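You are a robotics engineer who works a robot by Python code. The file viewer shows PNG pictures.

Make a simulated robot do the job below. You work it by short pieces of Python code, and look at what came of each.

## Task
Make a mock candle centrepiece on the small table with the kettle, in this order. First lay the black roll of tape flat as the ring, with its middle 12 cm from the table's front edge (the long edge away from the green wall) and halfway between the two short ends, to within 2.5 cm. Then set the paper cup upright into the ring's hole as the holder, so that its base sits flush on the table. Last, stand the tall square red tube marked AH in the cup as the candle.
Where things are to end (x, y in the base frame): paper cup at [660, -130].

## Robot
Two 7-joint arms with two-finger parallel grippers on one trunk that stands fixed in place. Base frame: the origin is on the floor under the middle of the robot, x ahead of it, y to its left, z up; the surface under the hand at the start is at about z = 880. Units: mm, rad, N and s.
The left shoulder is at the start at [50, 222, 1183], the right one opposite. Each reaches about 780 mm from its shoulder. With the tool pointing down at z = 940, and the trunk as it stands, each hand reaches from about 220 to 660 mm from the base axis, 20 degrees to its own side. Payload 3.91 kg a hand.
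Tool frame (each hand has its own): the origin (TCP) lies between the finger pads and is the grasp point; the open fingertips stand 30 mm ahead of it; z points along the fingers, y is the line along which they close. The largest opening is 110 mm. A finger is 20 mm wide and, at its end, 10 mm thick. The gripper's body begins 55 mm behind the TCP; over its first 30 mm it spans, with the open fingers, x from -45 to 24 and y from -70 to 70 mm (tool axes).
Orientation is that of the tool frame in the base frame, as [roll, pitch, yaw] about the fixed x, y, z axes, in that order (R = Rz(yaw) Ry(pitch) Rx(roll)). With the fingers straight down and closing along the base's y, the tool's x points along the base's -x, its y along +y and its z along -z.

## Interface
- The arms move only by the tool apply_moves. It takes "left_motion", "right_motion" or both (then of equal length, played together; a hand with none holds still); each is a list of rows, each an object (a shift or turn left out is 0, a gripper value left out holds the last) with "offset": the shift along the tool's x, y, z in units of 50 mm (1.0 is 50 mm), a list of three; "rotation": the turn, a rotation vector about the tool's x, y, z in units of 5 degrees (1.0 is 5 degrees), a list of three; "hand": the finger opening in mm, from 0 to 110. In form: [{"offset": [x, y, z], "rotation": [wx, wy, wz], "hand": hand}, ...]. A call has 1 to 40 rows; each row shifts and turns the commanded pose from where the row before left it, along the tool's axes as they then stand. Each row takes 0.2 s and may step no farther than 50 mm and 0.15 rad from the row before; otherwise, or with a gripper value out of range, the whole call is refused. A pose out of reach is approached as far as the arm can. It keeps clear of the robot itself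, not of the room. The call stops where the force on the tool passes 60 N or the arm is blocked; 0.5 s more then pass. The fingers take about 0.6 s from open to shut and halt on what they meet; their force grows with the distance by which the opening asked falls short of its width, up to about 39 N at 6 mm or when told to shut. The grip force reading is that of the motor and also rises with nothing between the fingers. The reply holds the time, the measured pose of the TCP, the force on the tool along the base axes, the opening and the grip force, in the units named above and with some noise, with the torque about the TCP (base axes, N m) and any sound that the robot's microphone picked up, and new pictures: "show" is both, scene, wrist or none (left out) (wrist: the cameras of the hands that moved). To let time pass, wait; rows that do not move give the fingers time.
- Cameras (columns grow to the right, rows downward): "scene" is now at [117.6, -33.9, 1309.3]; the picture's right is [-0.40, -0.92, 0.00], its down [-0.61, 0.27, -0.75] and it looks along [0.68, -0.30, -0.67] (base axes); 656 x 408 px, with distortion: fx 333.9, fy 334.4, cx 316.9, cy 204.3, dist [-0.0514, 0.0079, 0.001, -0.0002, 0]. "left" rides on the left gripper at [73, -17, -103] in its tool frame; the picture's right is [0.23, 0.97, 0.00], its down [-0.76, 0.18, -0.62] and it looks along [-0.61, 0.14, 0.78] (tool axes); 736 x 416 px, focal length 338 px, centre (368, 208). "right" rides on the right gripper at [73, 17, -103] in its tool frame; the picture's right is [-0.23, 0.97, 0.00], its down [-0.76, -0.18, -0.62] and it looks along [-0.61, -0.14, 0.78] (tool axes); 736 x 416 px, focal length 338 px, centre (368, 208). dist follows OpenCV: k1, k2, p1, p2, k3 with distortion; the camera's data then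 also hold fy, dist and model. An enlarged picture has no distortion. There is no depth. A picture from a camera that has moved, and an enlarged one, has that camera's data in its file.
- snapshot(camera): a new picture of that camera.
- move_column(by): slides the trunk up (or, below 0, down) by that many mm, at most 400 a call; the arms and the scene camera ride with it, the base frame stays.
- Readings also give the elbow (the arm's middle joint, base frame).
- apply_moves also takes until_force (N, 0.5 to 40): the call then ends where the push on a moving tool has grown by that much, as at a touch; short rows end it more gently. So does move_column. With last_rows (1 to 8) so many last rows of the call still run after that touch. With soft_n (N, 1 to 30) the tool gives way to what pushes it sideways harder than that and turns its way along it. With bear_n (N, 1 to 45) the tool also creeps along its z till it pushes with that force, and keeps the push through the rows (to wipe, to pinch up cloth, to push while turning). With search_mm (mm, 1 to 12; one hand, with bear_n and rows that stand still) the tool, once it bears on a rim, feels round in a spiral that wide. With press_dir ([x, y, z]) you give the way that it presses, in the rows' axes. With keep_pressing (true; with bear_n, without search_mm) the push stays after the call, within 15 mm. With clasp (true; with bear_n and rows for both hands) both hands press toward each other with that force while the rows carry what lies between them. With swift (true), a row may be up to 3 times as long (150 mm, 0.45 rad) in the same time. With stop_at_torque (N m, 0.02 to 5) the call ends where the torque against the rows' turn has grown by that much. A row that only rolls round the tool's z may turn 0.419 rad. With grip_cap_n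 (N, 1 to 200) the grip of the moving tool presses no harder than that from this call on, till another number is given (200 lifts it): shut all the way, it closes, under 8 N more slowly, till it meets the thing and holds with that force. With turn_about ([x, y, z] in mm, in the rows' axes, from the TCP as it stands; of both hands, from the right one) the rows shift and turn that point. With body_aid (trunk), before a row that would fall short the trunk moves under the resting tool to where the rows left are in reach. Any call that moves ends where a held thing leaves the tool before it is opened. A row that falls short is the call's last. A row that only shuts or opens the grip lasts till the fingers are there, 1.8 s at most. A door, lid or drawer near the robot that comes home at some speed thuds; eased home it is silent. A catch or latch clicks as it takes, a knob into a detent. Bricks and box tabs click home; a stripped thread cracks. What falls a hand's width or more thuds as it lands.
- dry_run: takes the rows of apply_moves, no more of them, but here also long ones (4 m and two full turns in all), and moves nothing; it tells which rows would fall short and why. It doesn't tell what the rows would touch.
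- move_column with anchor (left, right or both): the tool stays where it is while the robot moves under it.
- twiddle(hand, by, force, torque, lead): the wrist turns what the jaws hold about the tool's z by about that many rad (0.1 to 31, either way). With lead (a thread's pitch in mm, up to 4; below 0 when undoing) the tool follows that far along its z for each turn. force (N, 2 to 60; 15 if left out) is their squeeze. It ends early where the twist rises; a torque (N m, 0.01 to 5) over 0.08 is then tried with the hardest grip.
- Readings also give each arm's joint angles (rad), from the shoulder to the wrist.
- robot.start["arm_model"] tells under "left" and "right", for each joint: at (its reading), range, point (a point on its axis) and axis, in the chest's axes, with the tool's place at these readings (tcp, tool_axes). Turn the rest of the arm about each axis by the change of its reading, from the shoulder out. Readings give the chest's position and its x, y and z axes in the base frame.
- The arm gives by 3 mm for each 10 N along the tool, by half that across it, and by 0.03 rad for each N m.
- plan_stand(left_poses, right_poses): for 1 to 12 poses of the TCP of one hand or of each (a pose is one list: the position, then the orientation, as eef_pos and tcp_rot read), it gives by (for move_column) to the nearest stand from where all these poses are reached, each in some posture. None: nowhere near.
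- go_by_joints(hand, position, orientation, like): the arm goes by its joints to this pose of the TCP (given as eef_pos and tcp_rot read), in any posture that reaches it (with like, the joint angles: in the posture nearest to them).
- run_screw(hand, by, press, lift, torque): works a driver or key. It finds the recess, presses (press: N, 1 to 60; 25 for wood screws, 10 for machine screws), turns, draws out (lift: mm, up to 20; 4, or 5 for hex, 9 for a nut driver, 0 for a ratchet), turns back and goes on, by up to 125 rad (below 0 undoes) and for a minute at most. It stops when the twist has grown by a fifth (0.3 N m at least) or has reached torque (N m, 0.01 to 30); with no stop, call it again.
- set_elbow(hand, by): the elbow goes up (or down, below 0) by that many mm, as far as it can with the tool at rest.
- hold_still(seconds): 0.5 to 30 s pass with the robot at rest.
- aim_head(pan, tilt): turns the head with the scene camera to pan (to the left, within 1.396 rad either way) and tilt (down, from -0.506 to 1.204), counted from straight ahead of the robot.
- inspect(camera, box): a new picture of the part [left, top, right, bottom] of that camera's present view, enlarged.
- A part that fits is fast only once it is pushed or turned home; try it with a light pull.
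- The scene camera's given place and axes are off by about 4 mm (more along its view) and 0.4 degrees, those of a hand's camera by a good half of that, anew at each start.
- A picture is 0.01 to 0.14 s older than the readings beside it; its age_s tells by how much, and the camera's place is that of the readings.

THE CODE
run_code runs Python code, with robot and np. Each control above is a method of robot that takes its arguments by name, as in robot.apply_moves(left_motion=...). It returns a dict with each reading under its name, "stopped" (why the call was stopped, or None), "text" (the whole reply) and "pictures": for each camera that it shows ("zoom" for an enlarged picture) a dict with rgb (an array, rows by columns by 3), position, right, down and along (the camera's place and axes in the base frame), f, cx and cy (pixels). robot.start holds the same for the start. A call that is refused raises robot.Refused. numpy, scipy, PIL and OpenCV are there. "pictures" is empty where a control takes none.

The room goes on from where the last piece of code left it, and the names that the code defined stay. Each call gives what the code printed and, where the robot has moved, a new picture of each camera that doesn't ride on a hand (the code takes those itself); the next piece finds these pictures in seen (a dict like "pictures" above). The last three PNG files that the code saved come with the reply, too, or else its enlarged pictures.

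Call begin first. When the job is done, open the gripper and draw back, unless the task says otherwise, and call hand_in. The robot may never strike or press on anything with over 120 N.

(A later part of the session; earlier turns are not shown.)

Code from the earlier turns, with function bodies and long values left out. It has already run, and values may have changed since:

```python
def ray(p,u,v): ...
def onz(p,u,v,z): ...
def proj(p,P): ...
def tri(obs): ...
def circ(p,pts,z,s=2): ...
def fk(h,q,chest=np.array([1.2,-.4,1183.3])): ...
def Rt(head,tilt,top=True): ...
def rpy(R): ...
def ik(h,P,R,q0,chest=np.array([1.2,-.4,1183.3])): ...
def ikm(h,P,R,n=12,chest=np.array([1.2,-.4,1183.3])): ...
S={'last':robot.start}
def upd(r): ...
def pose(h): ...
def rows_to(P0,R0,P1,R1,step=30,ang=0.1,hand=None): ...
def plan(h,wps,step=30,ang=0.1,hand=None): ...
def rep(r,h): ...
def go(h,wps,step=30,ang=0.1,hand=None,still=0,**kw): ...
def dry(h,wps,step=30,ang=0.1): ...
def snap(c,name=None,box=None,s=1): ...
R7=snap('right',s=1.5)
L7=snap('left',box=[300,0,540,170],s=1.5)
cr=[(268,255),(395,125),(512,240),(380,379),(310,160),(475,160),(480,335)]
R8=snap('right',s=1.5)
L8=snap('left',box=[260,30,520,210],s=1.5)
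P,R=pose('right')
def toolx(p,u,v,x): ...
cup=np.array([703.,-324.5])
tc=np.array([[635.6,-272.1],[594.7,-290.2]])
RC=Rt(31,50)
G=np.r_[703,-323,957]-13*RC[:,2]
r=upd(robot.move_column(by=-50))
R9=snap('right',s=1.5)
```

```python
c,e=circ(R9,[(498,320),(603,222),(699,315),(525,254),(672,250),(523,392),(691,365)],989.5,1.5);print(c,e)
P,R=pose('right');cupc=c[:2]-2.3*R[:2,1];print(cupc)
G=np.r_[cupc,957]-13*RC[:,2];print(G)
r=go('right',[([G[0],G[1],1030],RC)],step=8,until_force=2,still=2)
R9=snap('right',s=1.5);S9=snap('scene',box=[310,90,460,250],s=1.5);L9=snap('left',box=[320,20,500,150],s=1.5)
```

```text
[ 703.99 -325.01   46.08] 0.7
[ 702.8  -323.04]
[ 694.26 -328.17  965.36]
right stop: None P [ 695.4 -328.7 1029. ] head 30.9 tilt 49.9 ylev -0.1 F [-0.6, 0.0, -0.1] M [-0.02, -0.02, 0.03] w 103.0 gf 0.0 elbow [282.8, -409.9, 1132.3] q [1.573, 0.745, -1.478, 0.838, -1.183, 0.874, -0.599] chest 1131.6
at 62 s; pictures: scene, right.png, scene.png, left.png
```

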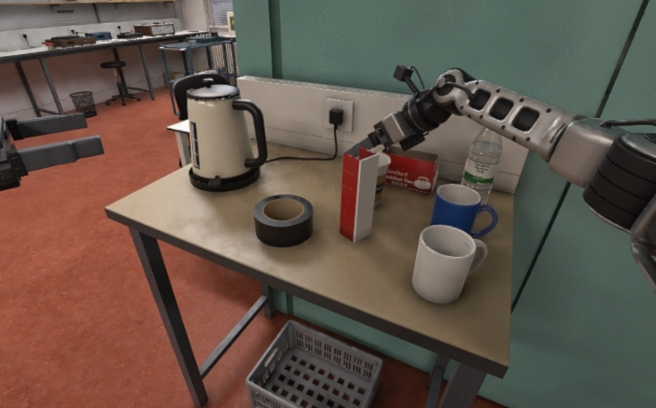

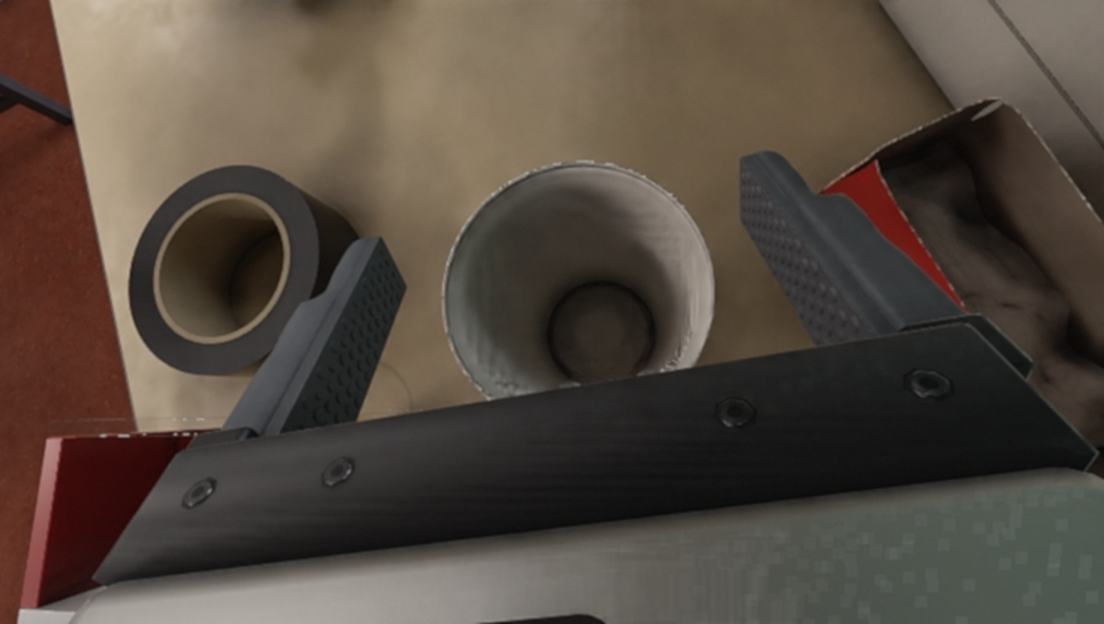

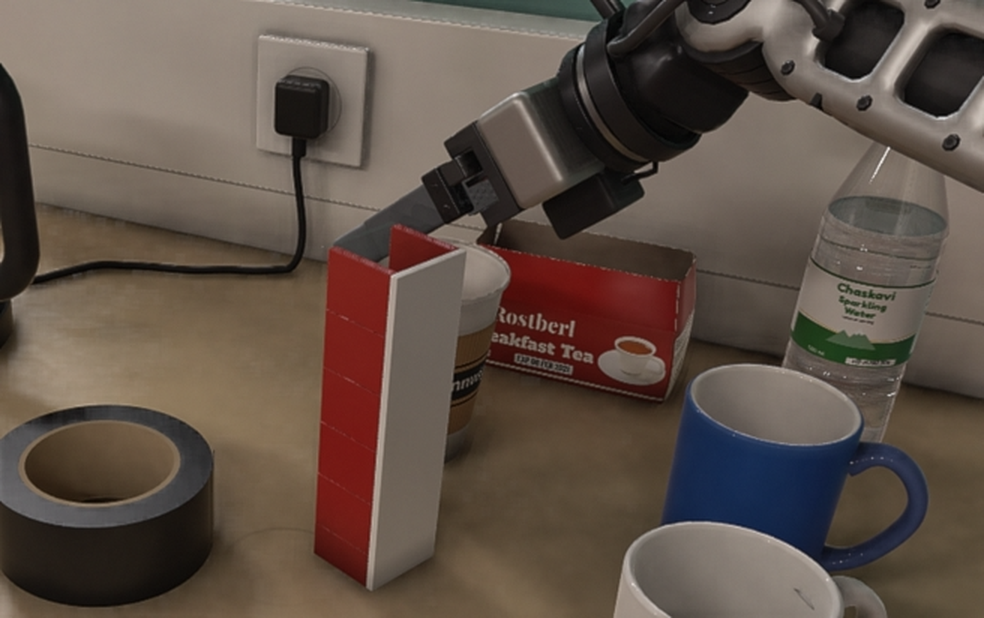

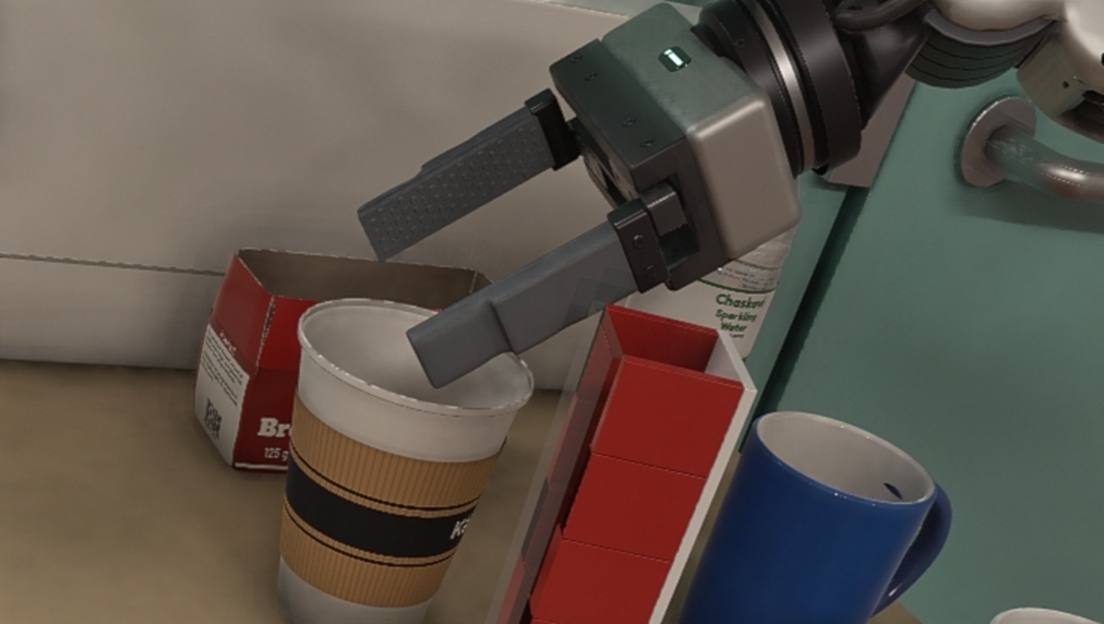

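```python
P,R=pose('right')
for u,v in [(62,438),(42,605),(130,420)]:
    X=onz(R9,u/1.5,v/1.5,1049);print(X,R.T@(X-P))
c,e=circ(R9,[(442,295),(578,160),(715,285),(480,205),(675,200),(485,398),(693,366)],989.5,1.5);print(c,e,R.T@(np.r_[c[:2],989.5]-P))
print('box',[(onz(R9,u/1.5,v/1.5,955),(R.T@(onz(R9,u/1.5,v/1.5,955)-P))[1]) for u,v in [(877,160),(962,305)]])
```

```text
[ 616.8  -234.23 1049.  ] [   2.85 -121.44  -27.36]
[ 583.62 -250.49 1049.  ] [ -20.87 -124.47  -55.52]
[ 627.93 -249.95 1049.  ] [   3.84 -102.24  -26.23]
[ 703.15 -324.21   45.68] 0.5 [-24.45   0.19  32.29]
box [(array([ 795.28, -407.88,  955.  ]), np.float64(119.29953790993491)), (array([ 750.77, -448.96,  955.  ]), np.float64(131.77092282685018))]
at 62 s; pictures: none, as the robot has not moved
```

```python
G=np.array([693.8,-327.3,965.5])
r=go('right',[([G[0],G[1],1000],RC)],step=6,until_force=2,still=2)
if not r['stopped']: r=go('right',[(G,RC)],step=6,until_force=2,still=2)
R9=snap('right',s=1.5);S9=snap('scene',box=[310,90,460,250],s=1.5);L9=snap('left',box=[320,30,500,160],s=1.5)
```

```text
right stop: None P [ 692.9 -327.9 1000. ] head 30.9 tilt 49.9 ylev -0.1 F [0.6, -0.7, 0.0] M [-0.01, -0.02, -0.03] w 103.0 gf 0.0 elbow [278.8, -411.2, 1119.9] q [1.511, 0.757, -1.475, 0.862, -1.18, 0.819, -0.616] chest 1131.6
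right stop: None P [ 694.7 -327.2  965. ] head 31.1 tilt 50.0 ylev 0.1 F [-0.6, 0.4, 0.1] M [0.01, 0.01, 0.0] w 103.0 gf 0.2 elbow [279.5, -407.1, 1104.0] q [1.436, 0.738, -1.454, 0.833, -1.161, 0.768, -0.681] chest 1131.6
at 66 s; pictures: scene, right.png, scene.png, left.png
```

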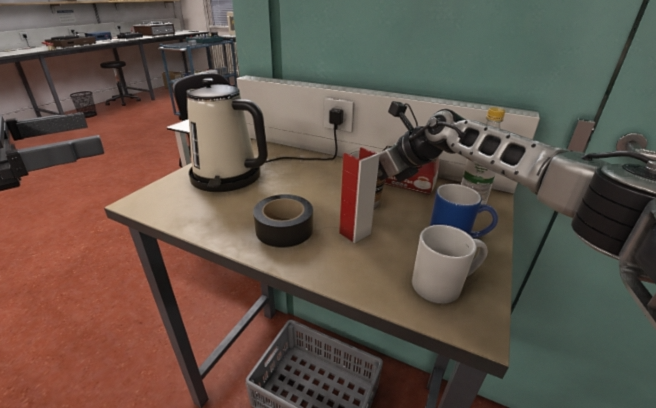

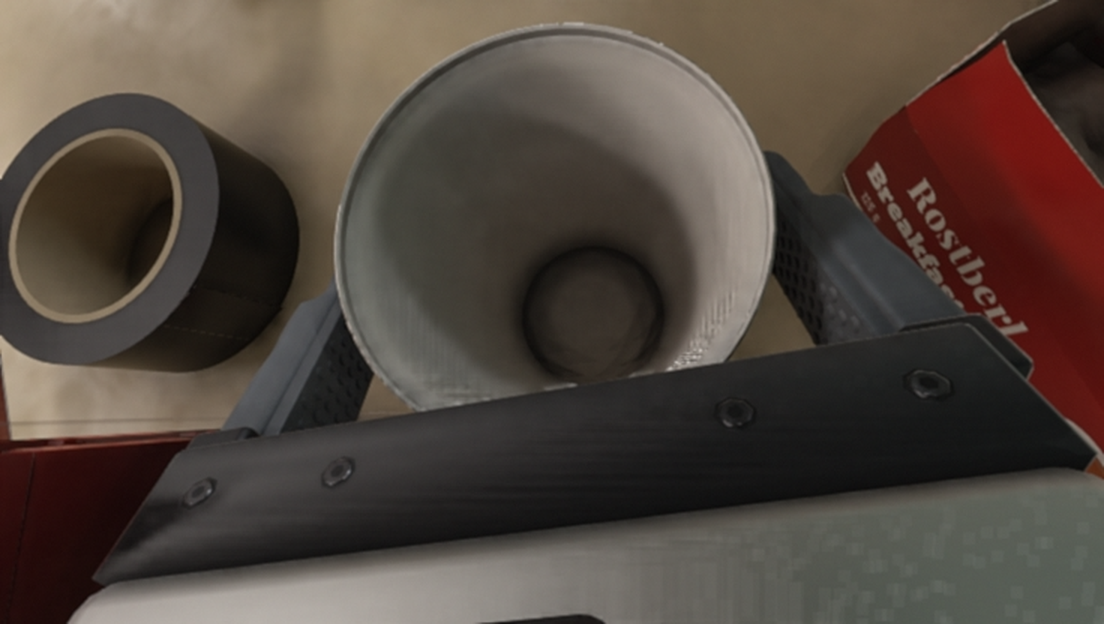

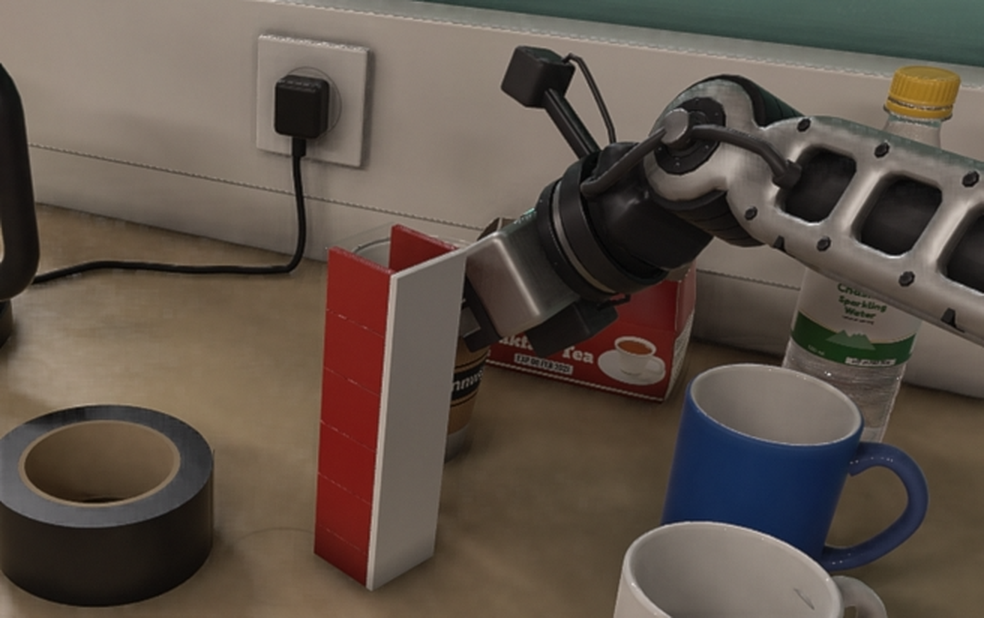

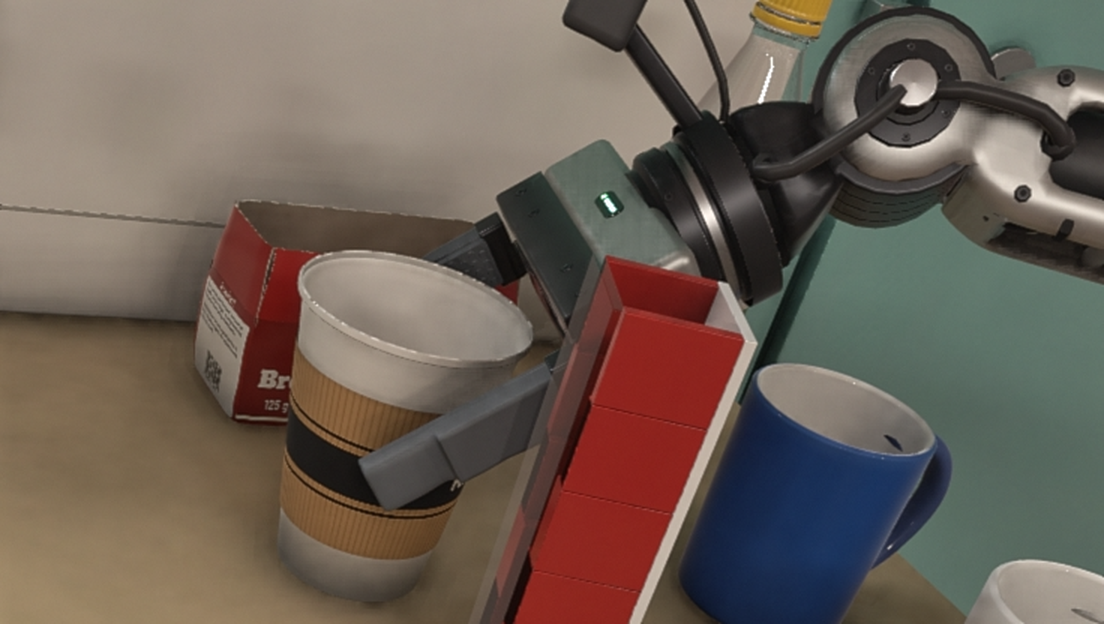

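```python
r=upd(robot.apply_moves(right_motion=[{'hand':96},{'hand':90},{'hand':86},{'hand':82},{'hand':78},{'hand':74},{},{},{},{}],grip_cap_n=4));rep(r,'right')
R10=snap('right',s=1.5);L10=snap('left',box=[320,30,500,160],s=1.5)
```

```text
right stop: None P [ 694.7 -327.2  965.2] head 31.1 tilt 50.0 ylev 0.2 F [-0.9, -0.3, 0.2] M [-0.02, 0.02, -0.02] w 78.2 gf 2.5 elbow [279.5, -407.1, 1104.0] q [1.436, 0.738, -1.454, 0.833, -1.161, 0.768, -0.681] chest 1131.6
at 69 s; pictures: scene, right.png, left.png
```

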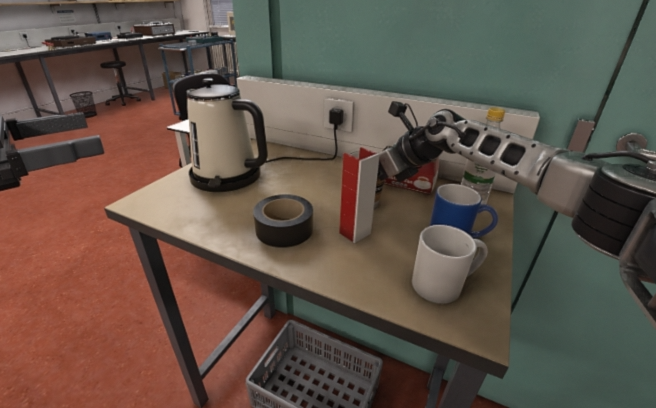

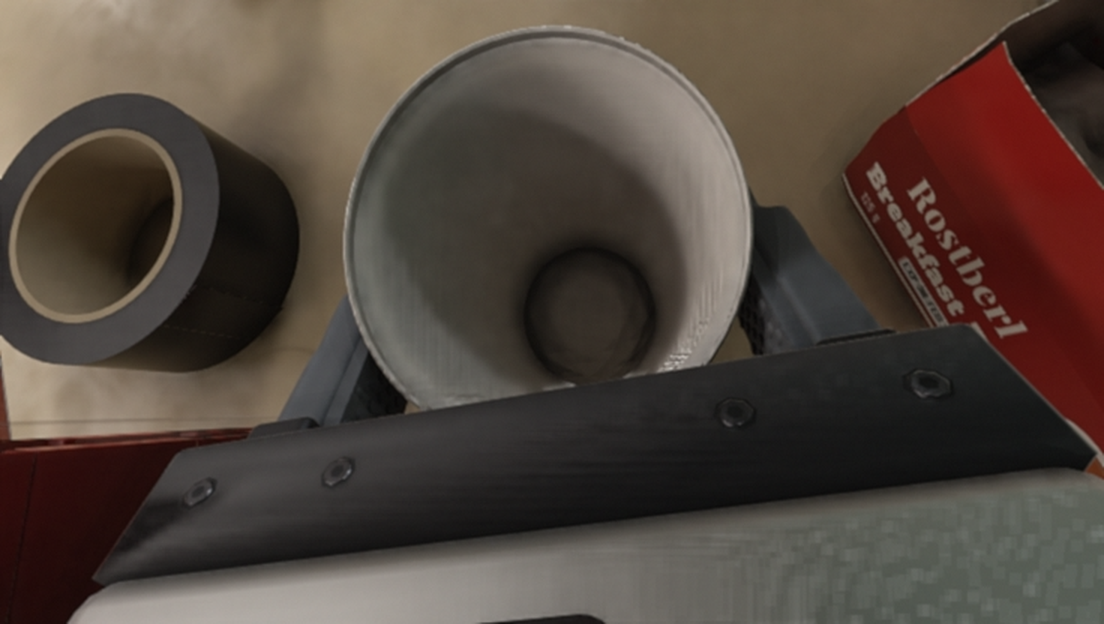

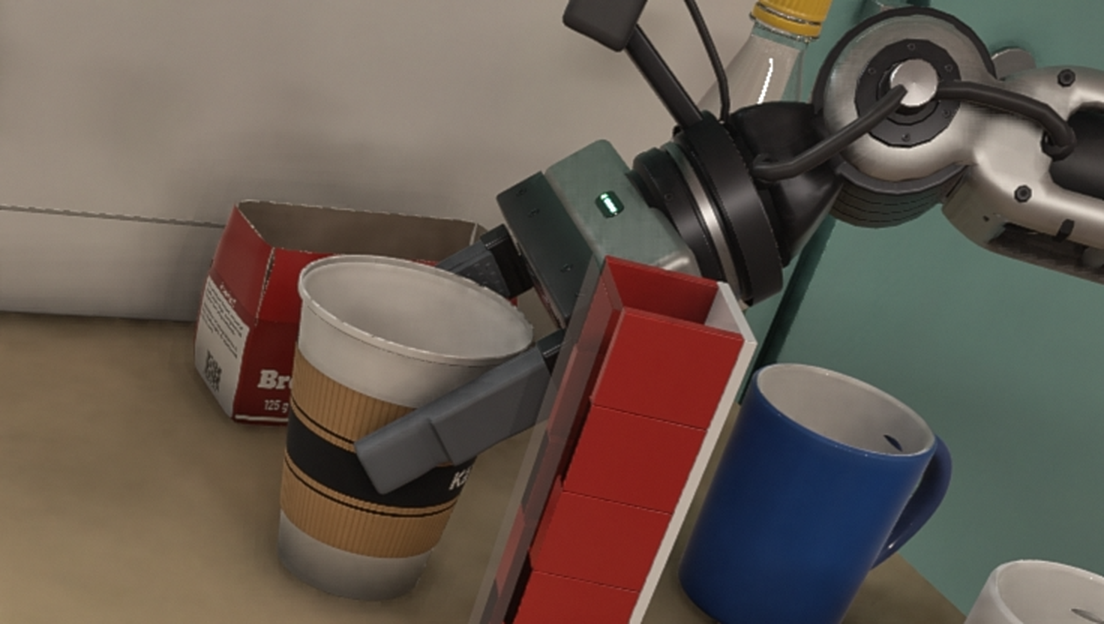

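```python
r=upd(robot.hold_still(seconds=0.6));rep(r,'right')
P,R=pose('right')
r=go('right',[(P+[0,0,25],None)],step=5,still=2)
R11=snap('right',s=1.5);L11=snap('left',box=[320,30,500,160],s=1.5)
```

```text
right stop: None P [ 694.6 -327.2  965.2] head 31.1 tilt 50.0 ylev 0.2 F [-0.8, -0.2, -0.5] M [-0.02, -0.01, 0.03] w 78.2 gf 3.3 elbow [279.5, -407.1, 1104.0] q [1.436, 0.738, -1.454, 0.833, -1.161, 0.768, -0.681] chest 1131.6
right stop: None P [ 693.9 -326.3  989.7] head 31.1 tilt 50.0 ylev 0.2 F [-0.3, 0.4, -0.6] M [-0.04, 0.01, 0.02] w 78.2 gf 2.5 elbow [282.3, -409.8, 1116.3] q [1.487, 0.747, -1.461, 0.85, -1.18, 0.806, -0.639] chest 1131.6
at 71 s; pictures: scene, right.png, left.png
```

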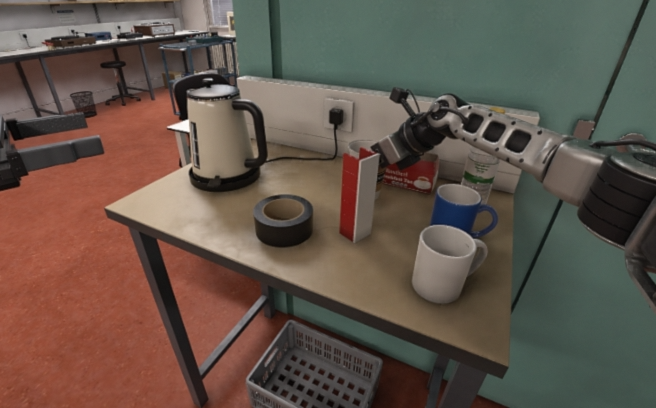

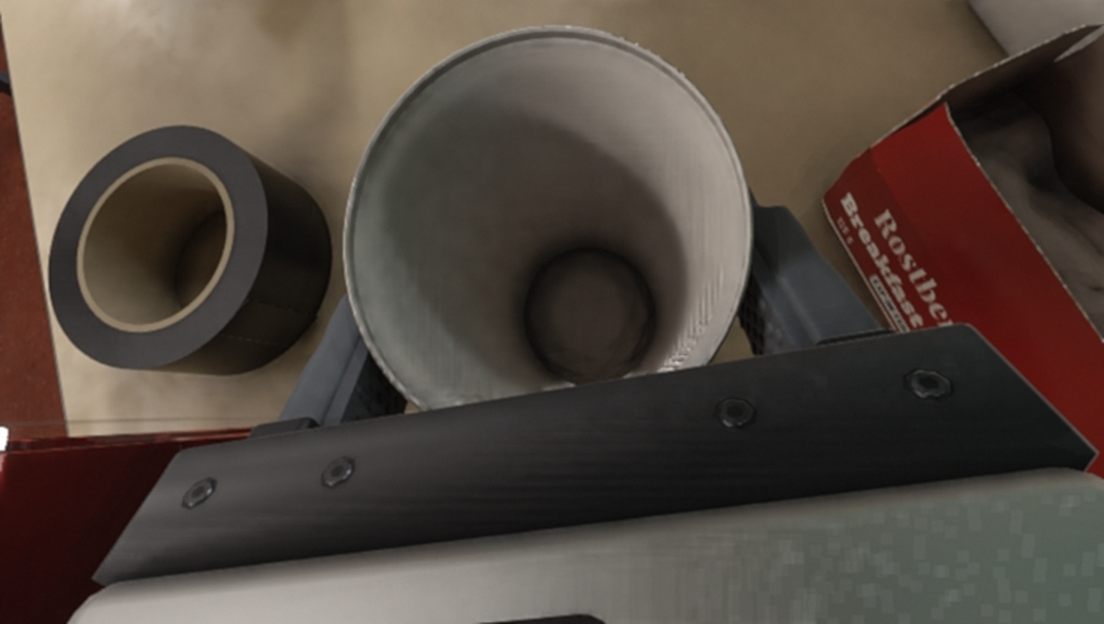

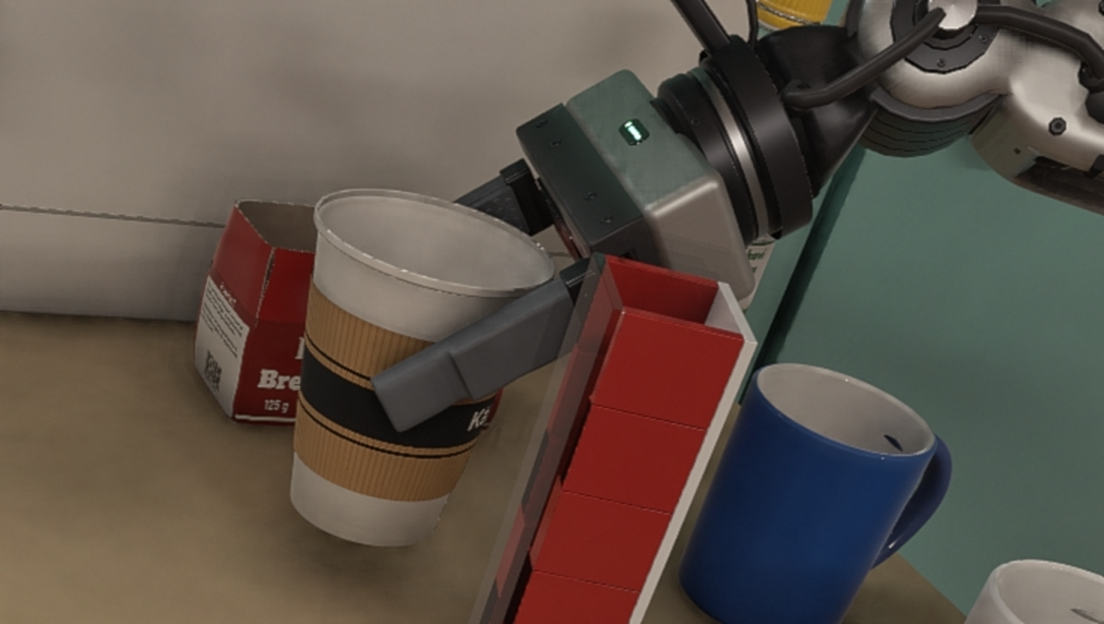

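```python
P,R=pose('right')
RD=Rt(-3,50)
def tcp_for(cxy,zb,Rr): 
    h=Rr[:2,2]/np.linalg.norm(Rr[:2,2]);return np.r_[np.array(cxy)-9.2*h,zb+85.2]
ring=np.array([662.5,-129.3])
w=[([694,-327.5,1100],None),([690,-325,1165],None),([660,-240,1168],Rt(14,50)),(tcp_for(ring,1080,RD),RD)]
dry('right',w,step=15,ang=0.06)
r=go('right',w[:1],step=10)
r=go('right',w[1:],step=14,ang=0.06,still=2)
R11=snap('right',s=1.5);L11=snap('left',s=1.5)
```

```text
every row is in reach
right stop: None P [ 693.  -328.9 1100.9] head 31.0 tilt 50.0 ylev 0.2 F [-0.6, -0.5, 0.3] M [0.01, -0.01, 0.0] w 78.2 gf 2.9 elbow [283.6, -401.4, 1164.8] q [1.7, 0.717, -1.45, 0.787, -1.222, 1.012, -0.557] chest 1131.6
right stop: None P [ 655.3 -130.4 1166. ] head -2.8 tilt 50.0 ylev -0.2 F [-0.5, 1.0, -0.3] M [0.02, 0.0, -0.06] w 78.2 gf 2.7 elbow [304.1, -321.0, 1255.2] q [2.053, 0.401, -1.826, 1.262, -1.845, 1.117, 1.016] chest 1129.5
at 78 s; pictures: scene, right.png, left.png
```

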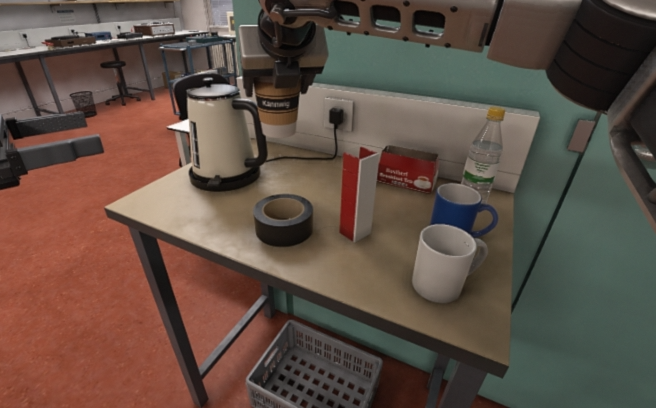

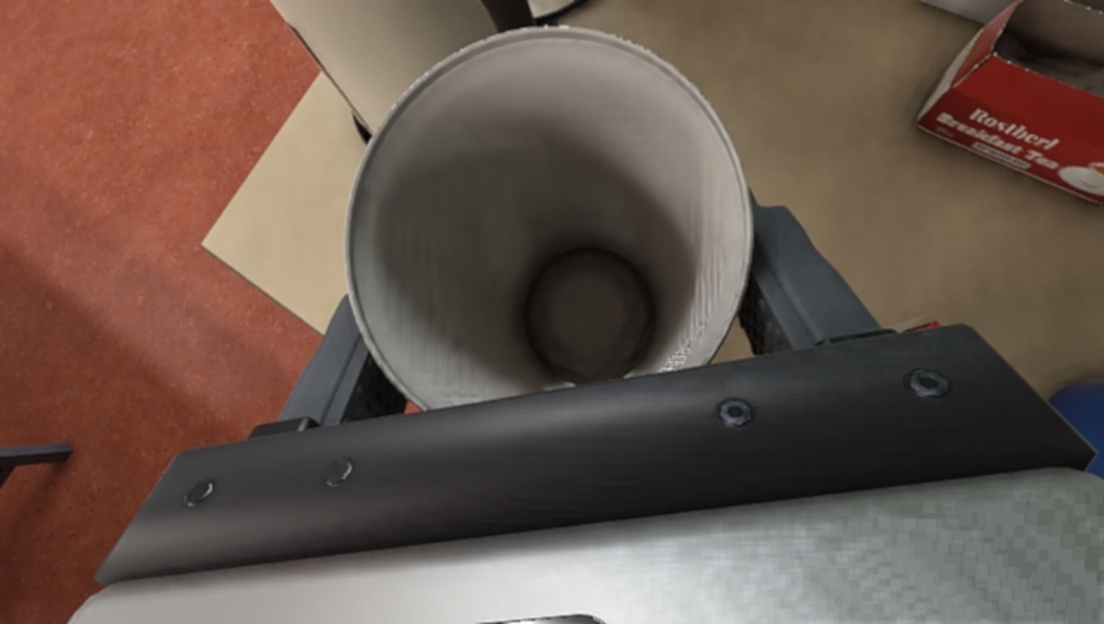

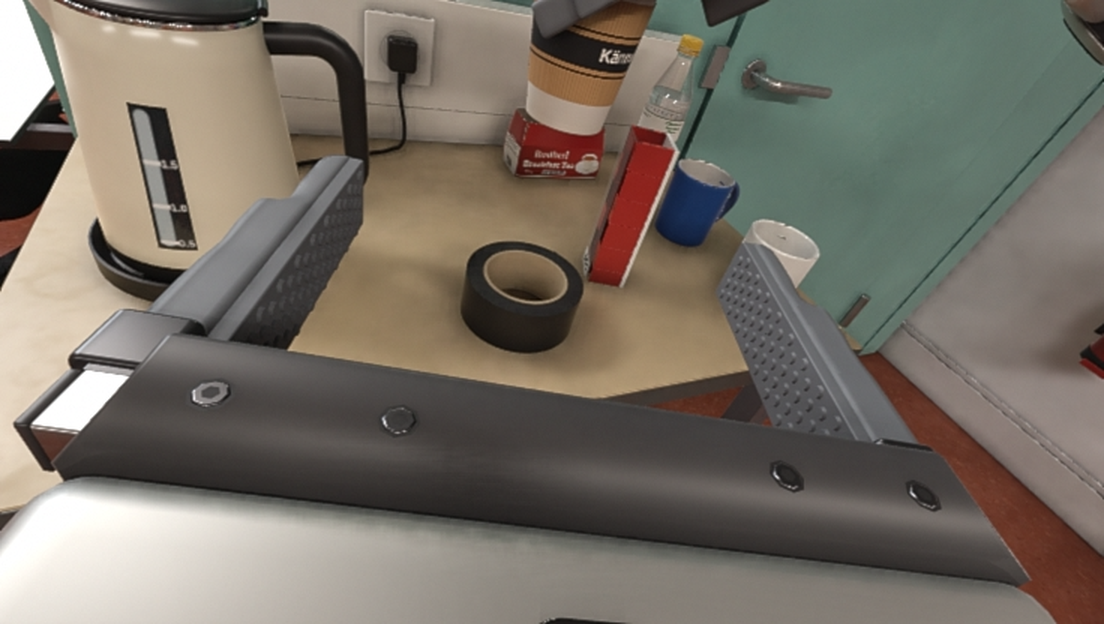

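```python
r=go('right',[(tcp_for(ring,945,RD),RD)],step=12,still=1)
r=go('right',[(tcp_for(ring,933,RD),RD)],step=4,still=3)
S12=snap('scene',box=[235,160,335,250],s=2);L12=snap('left',box=[290,110,420,240],s=2)
```

```text
right stop: None P [ 650.5 -126.8 1027.6] head -3.1 tilt 50.0 ylev 0.2 F [0.0, -1.0, 0.2] M [-0.02, 0.04, -0.01] w 78.2 gf 2.9 elbow [315.6, -329.2, 1202.0] q [1.869, 0.435, -1.957, 1.431, -2.121, 0.979, 1.318] chest 1129.7
right stop: None P [ 654.6 -128.8 1019.6] head -3.1 tilt 50.0 ylev -0.0 F [0.7, 0.2, -0.6] M [-0.02, -0.01, 0.02] w 78.2 gf 2.4 elbow [317.9, -330.9, 1197.7] q [1.852, 0.435, -1.96, 1.421, -2.14, 0.965, 1.332] chest 1129.7
at 82 s; pictures: scene, scene.png, left.png
```

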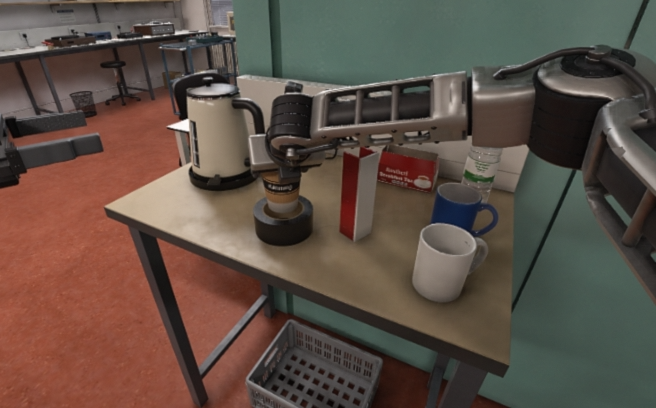

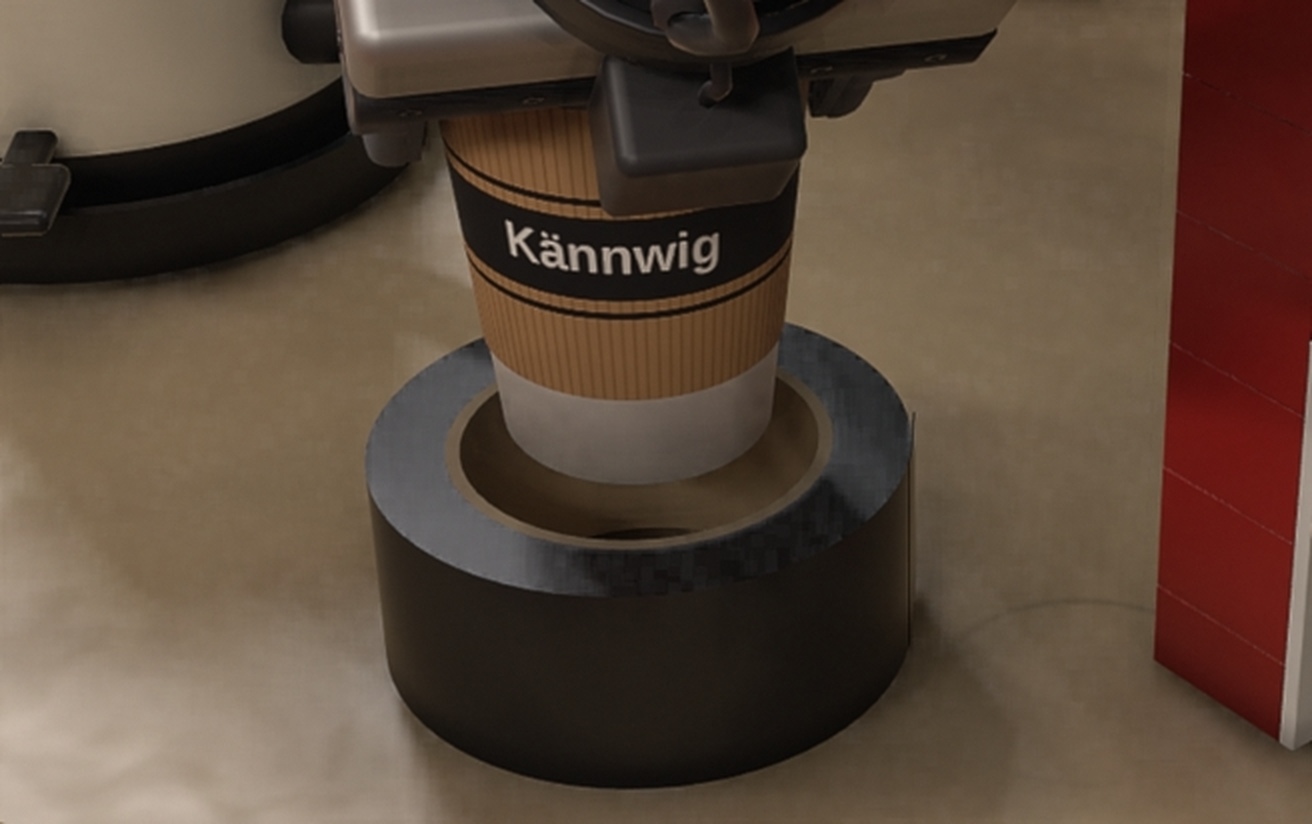

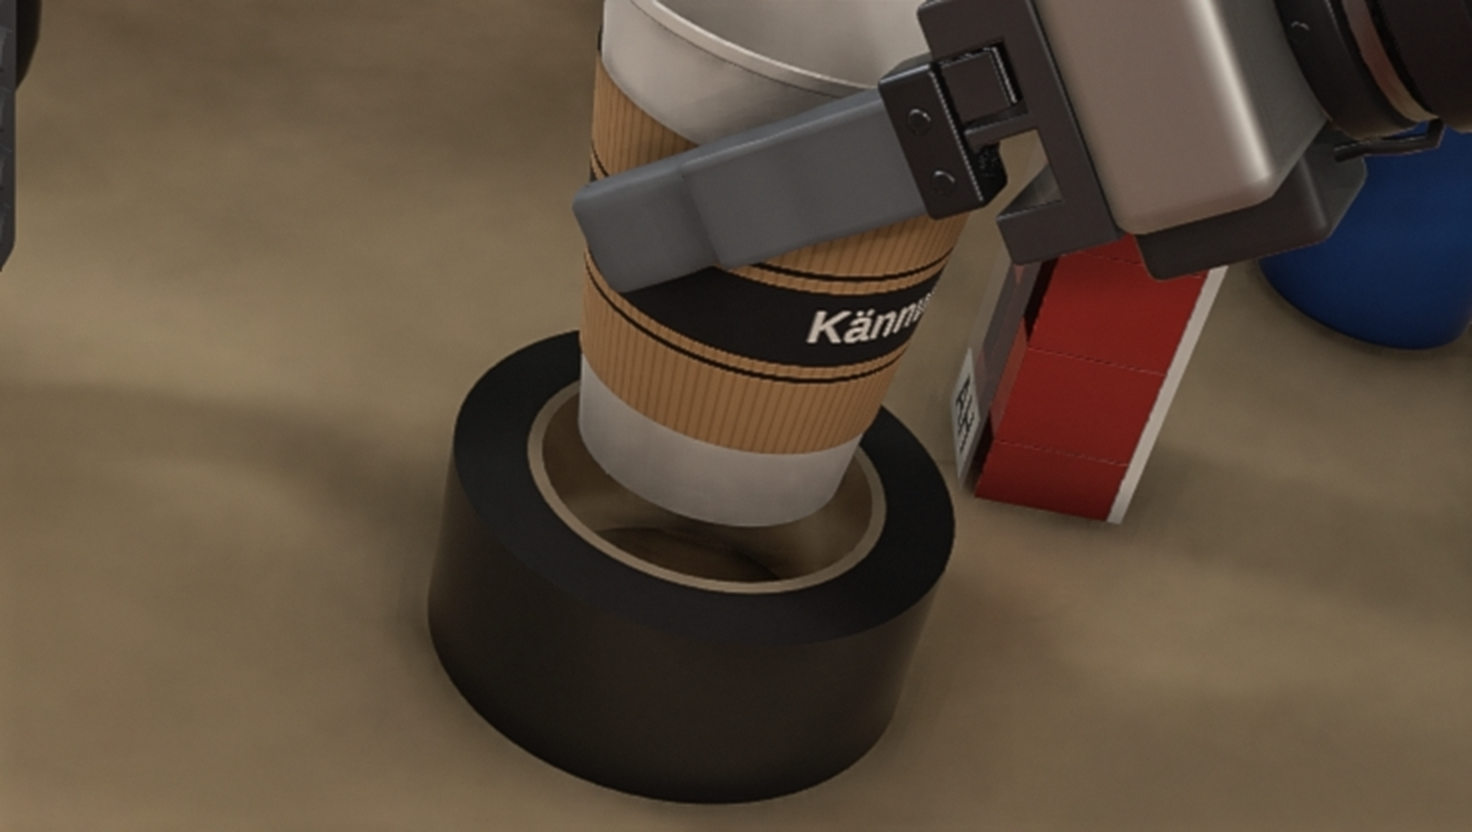

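```python
a=circ(S12,[(462,450),(818,437),(640,537),(520,513),(760,510),(490,402),(790,387)],927)
b=circ(S12,[(504,420),(772,412),(635,484),(545,464),(730,461)],934.4)
c=circ(L12,[(541,445),(872,510),(750,582),(620,545),(840,562),(570,398)],927)
d=circ(L12,[(579,425),(755,526),(835,490),(650,501),(600,465)],934.4)
print(a,b,c,d)
ds=b[0][:2]-a[0][:2];dl=d[0][:2]-c[0][:2];print(ds,dl)
def lat(p):
    v=ring-np.array(p['position'][:2]);v/=np.linalg.norm(v);return np.array([-v[1],v[0]])
n1,n2=lat(S12),lat(L12);e=np.linalg.solve(np.array([n1,n2]),[n1@ds,n2@dl]);print('cup-ring',e)
```

```text
(array([ 669.44, -127.92,   37.41]), np.float64(1.0)) (array([ 668.88, -127.64,   28.11]), np.float64(0.7)) (array([ 658.31, -131.76,   37.88]), np.float64(0.6)) (array([ 660.1 , -133.1 ,   30.08]), np.float64(0.4))
[-0.56  0.28] [ 1.78 -1.33]
cup-ring [ 1.41 -0.1 ]
at 82 s; pictures: none, as the robot has not moved
```

```python
T=np.array([653.3,-128.8,978])
r=go('right',[(T,RD)],step=4,until_force=2,still=3)
S13=snap('scene',box=[235,160,335,250],s=2);L13=snap('left',box=[290,110,420,240],s=2);R13=snap('right',s=1.5)
```

```text
right stop: None P [ 653.5 -127.8  978.1] head -3.1 tilt 50.0 ylev -0.0 F [-0.3, -0.2, 0.1] M [-0.02, -0.02, 0.0] w 78.2 gf 2.4 elbow [325.7, -326.7, 1181.3] q [1.777, 0.424, -1.995, 1.422, -2.241, 0.927, 1.422] chest 1133.1
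at 85 s; pictures: scene, scene.png, left.png, right.png
```

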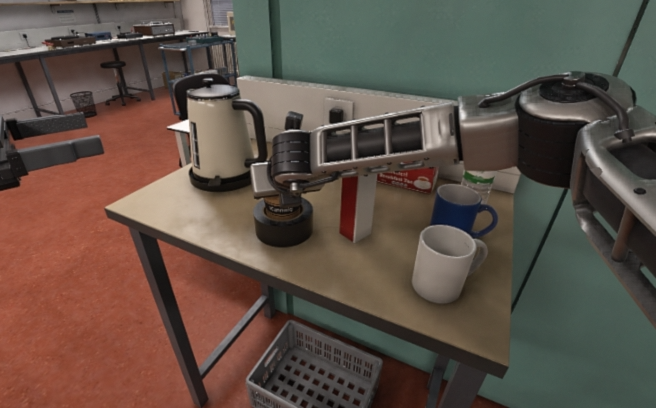

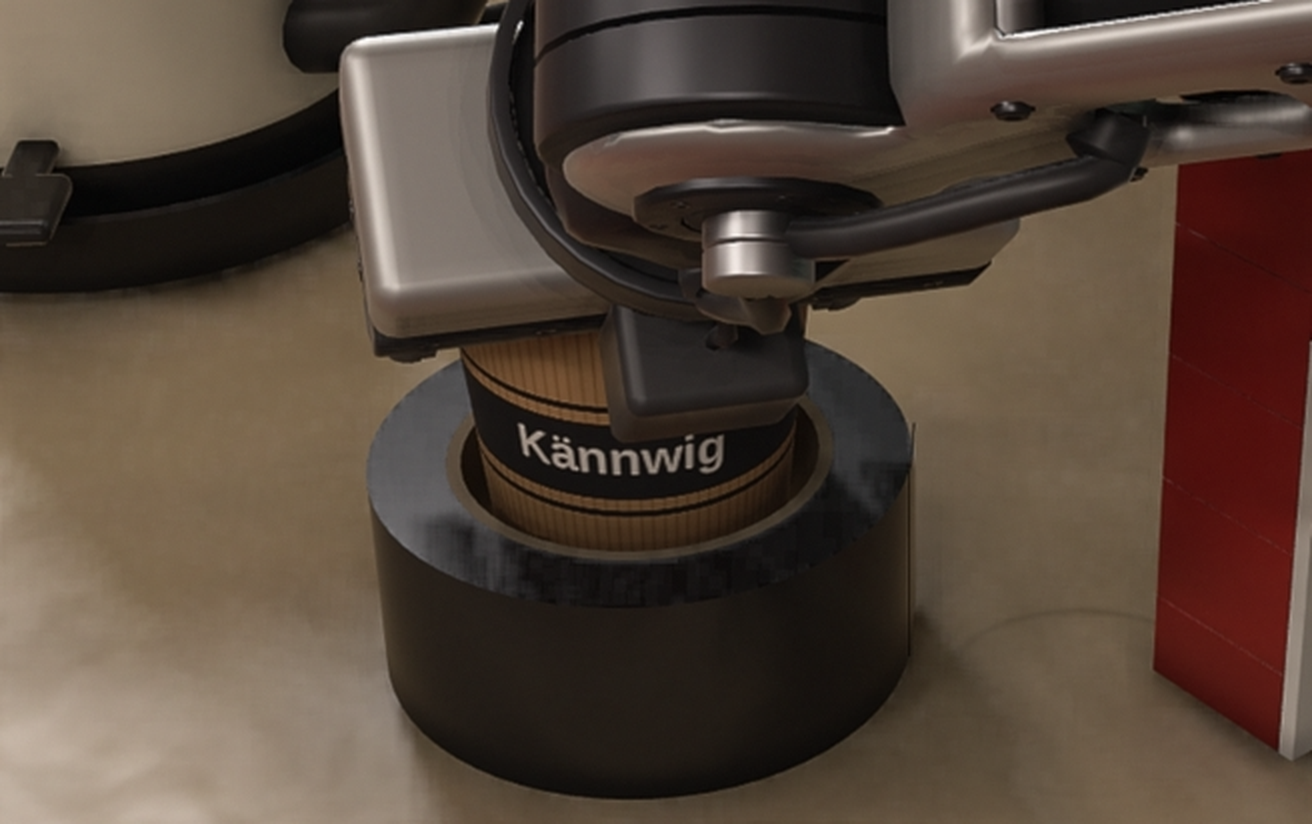

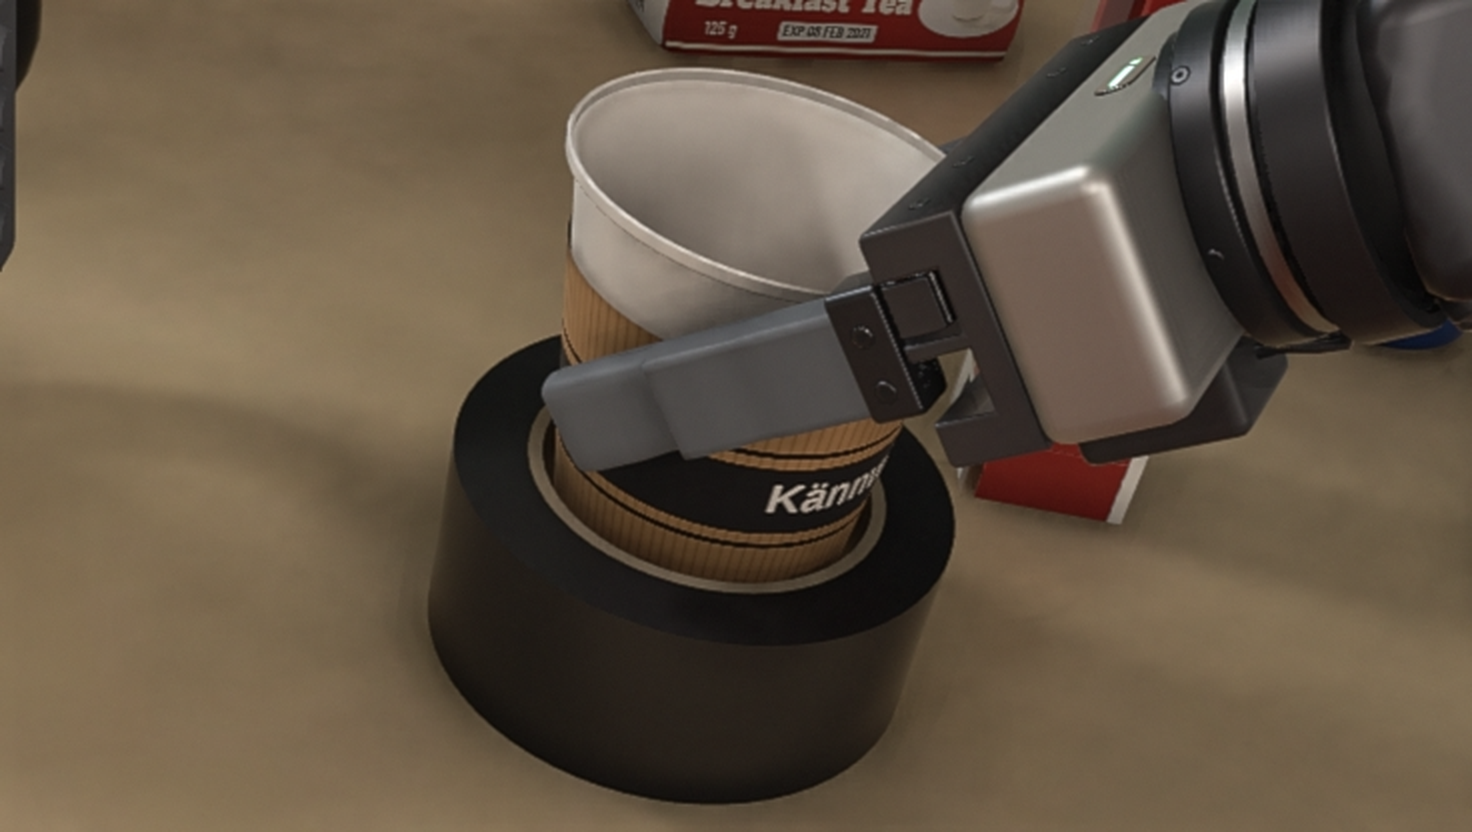

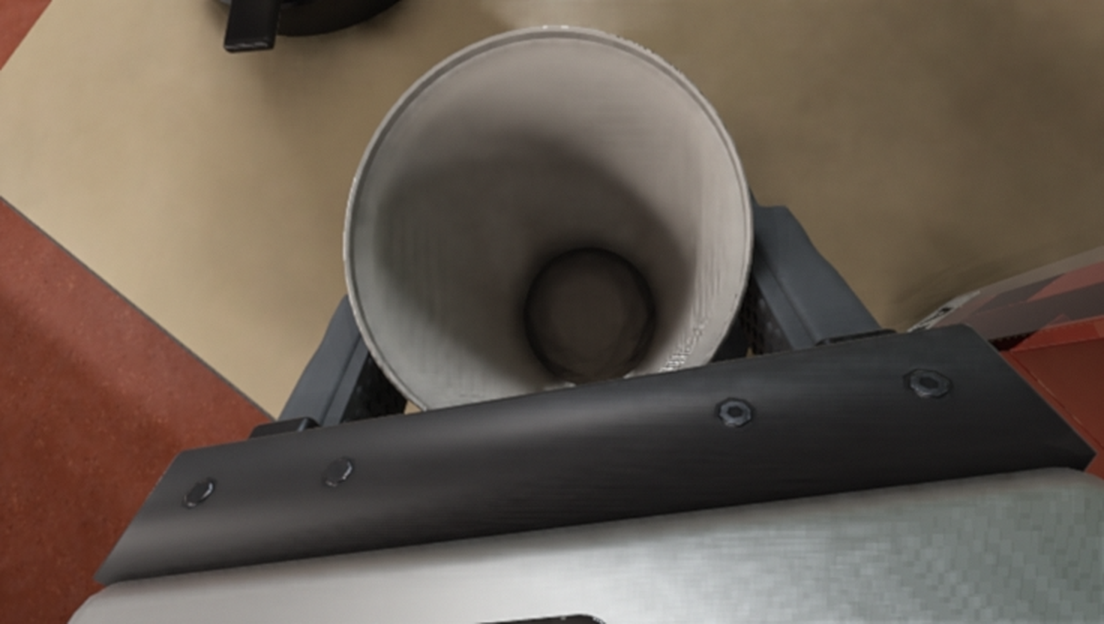

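```python
r=go('right',[([653.5,-128.3,962.5],None)],step=1.5,until_force=1.8)
r=upd(robot.hold_still(seconds=0.6));rep(r,'right');print(r['right_mean force'])
S13=snap('scene',box=[235,160,335,250],s=2);L13=snap('left',box=[290,110,420,240],s=2);R13=snap('right',s=1.5)
```

```text
right stop: stopped in row 11 (right hand): the force on the tool changed by as much as was asked; the commanded pose now lies on the row's line, as far along as the tool got P [ 651.3 -129.6  965.4] head -3.1 tilt 50.0 ylev -0.0 F [-0.5, -0.3, 0.8] M [0.01, 0.01, 0.0] w 78.2 gf 2.3 elbow [325.2, -330.8, 1175.3] q [1.751, 0.426, -1.998, 1.422, -2.274, 0.92, 1.445] chest 1133.1
right stop: None P [ 651.5 -129.7  965.5] head -3.1 tilt 50.0 ylev -0.0 F [0.7, 0.1, -0.2] M [0.02, 0.03, -0.01] w 78.2 gf 1.9 elbow [325.2, -330.8, 1175.3] q [1.751, 0.426, -1.998, 1.422, -2.274, 0.92, 1.445] chest 1133.1
[0.06, -0.03, -0.1]
at 89 s; pictures: scene, scene.png, left.png, right.png
```

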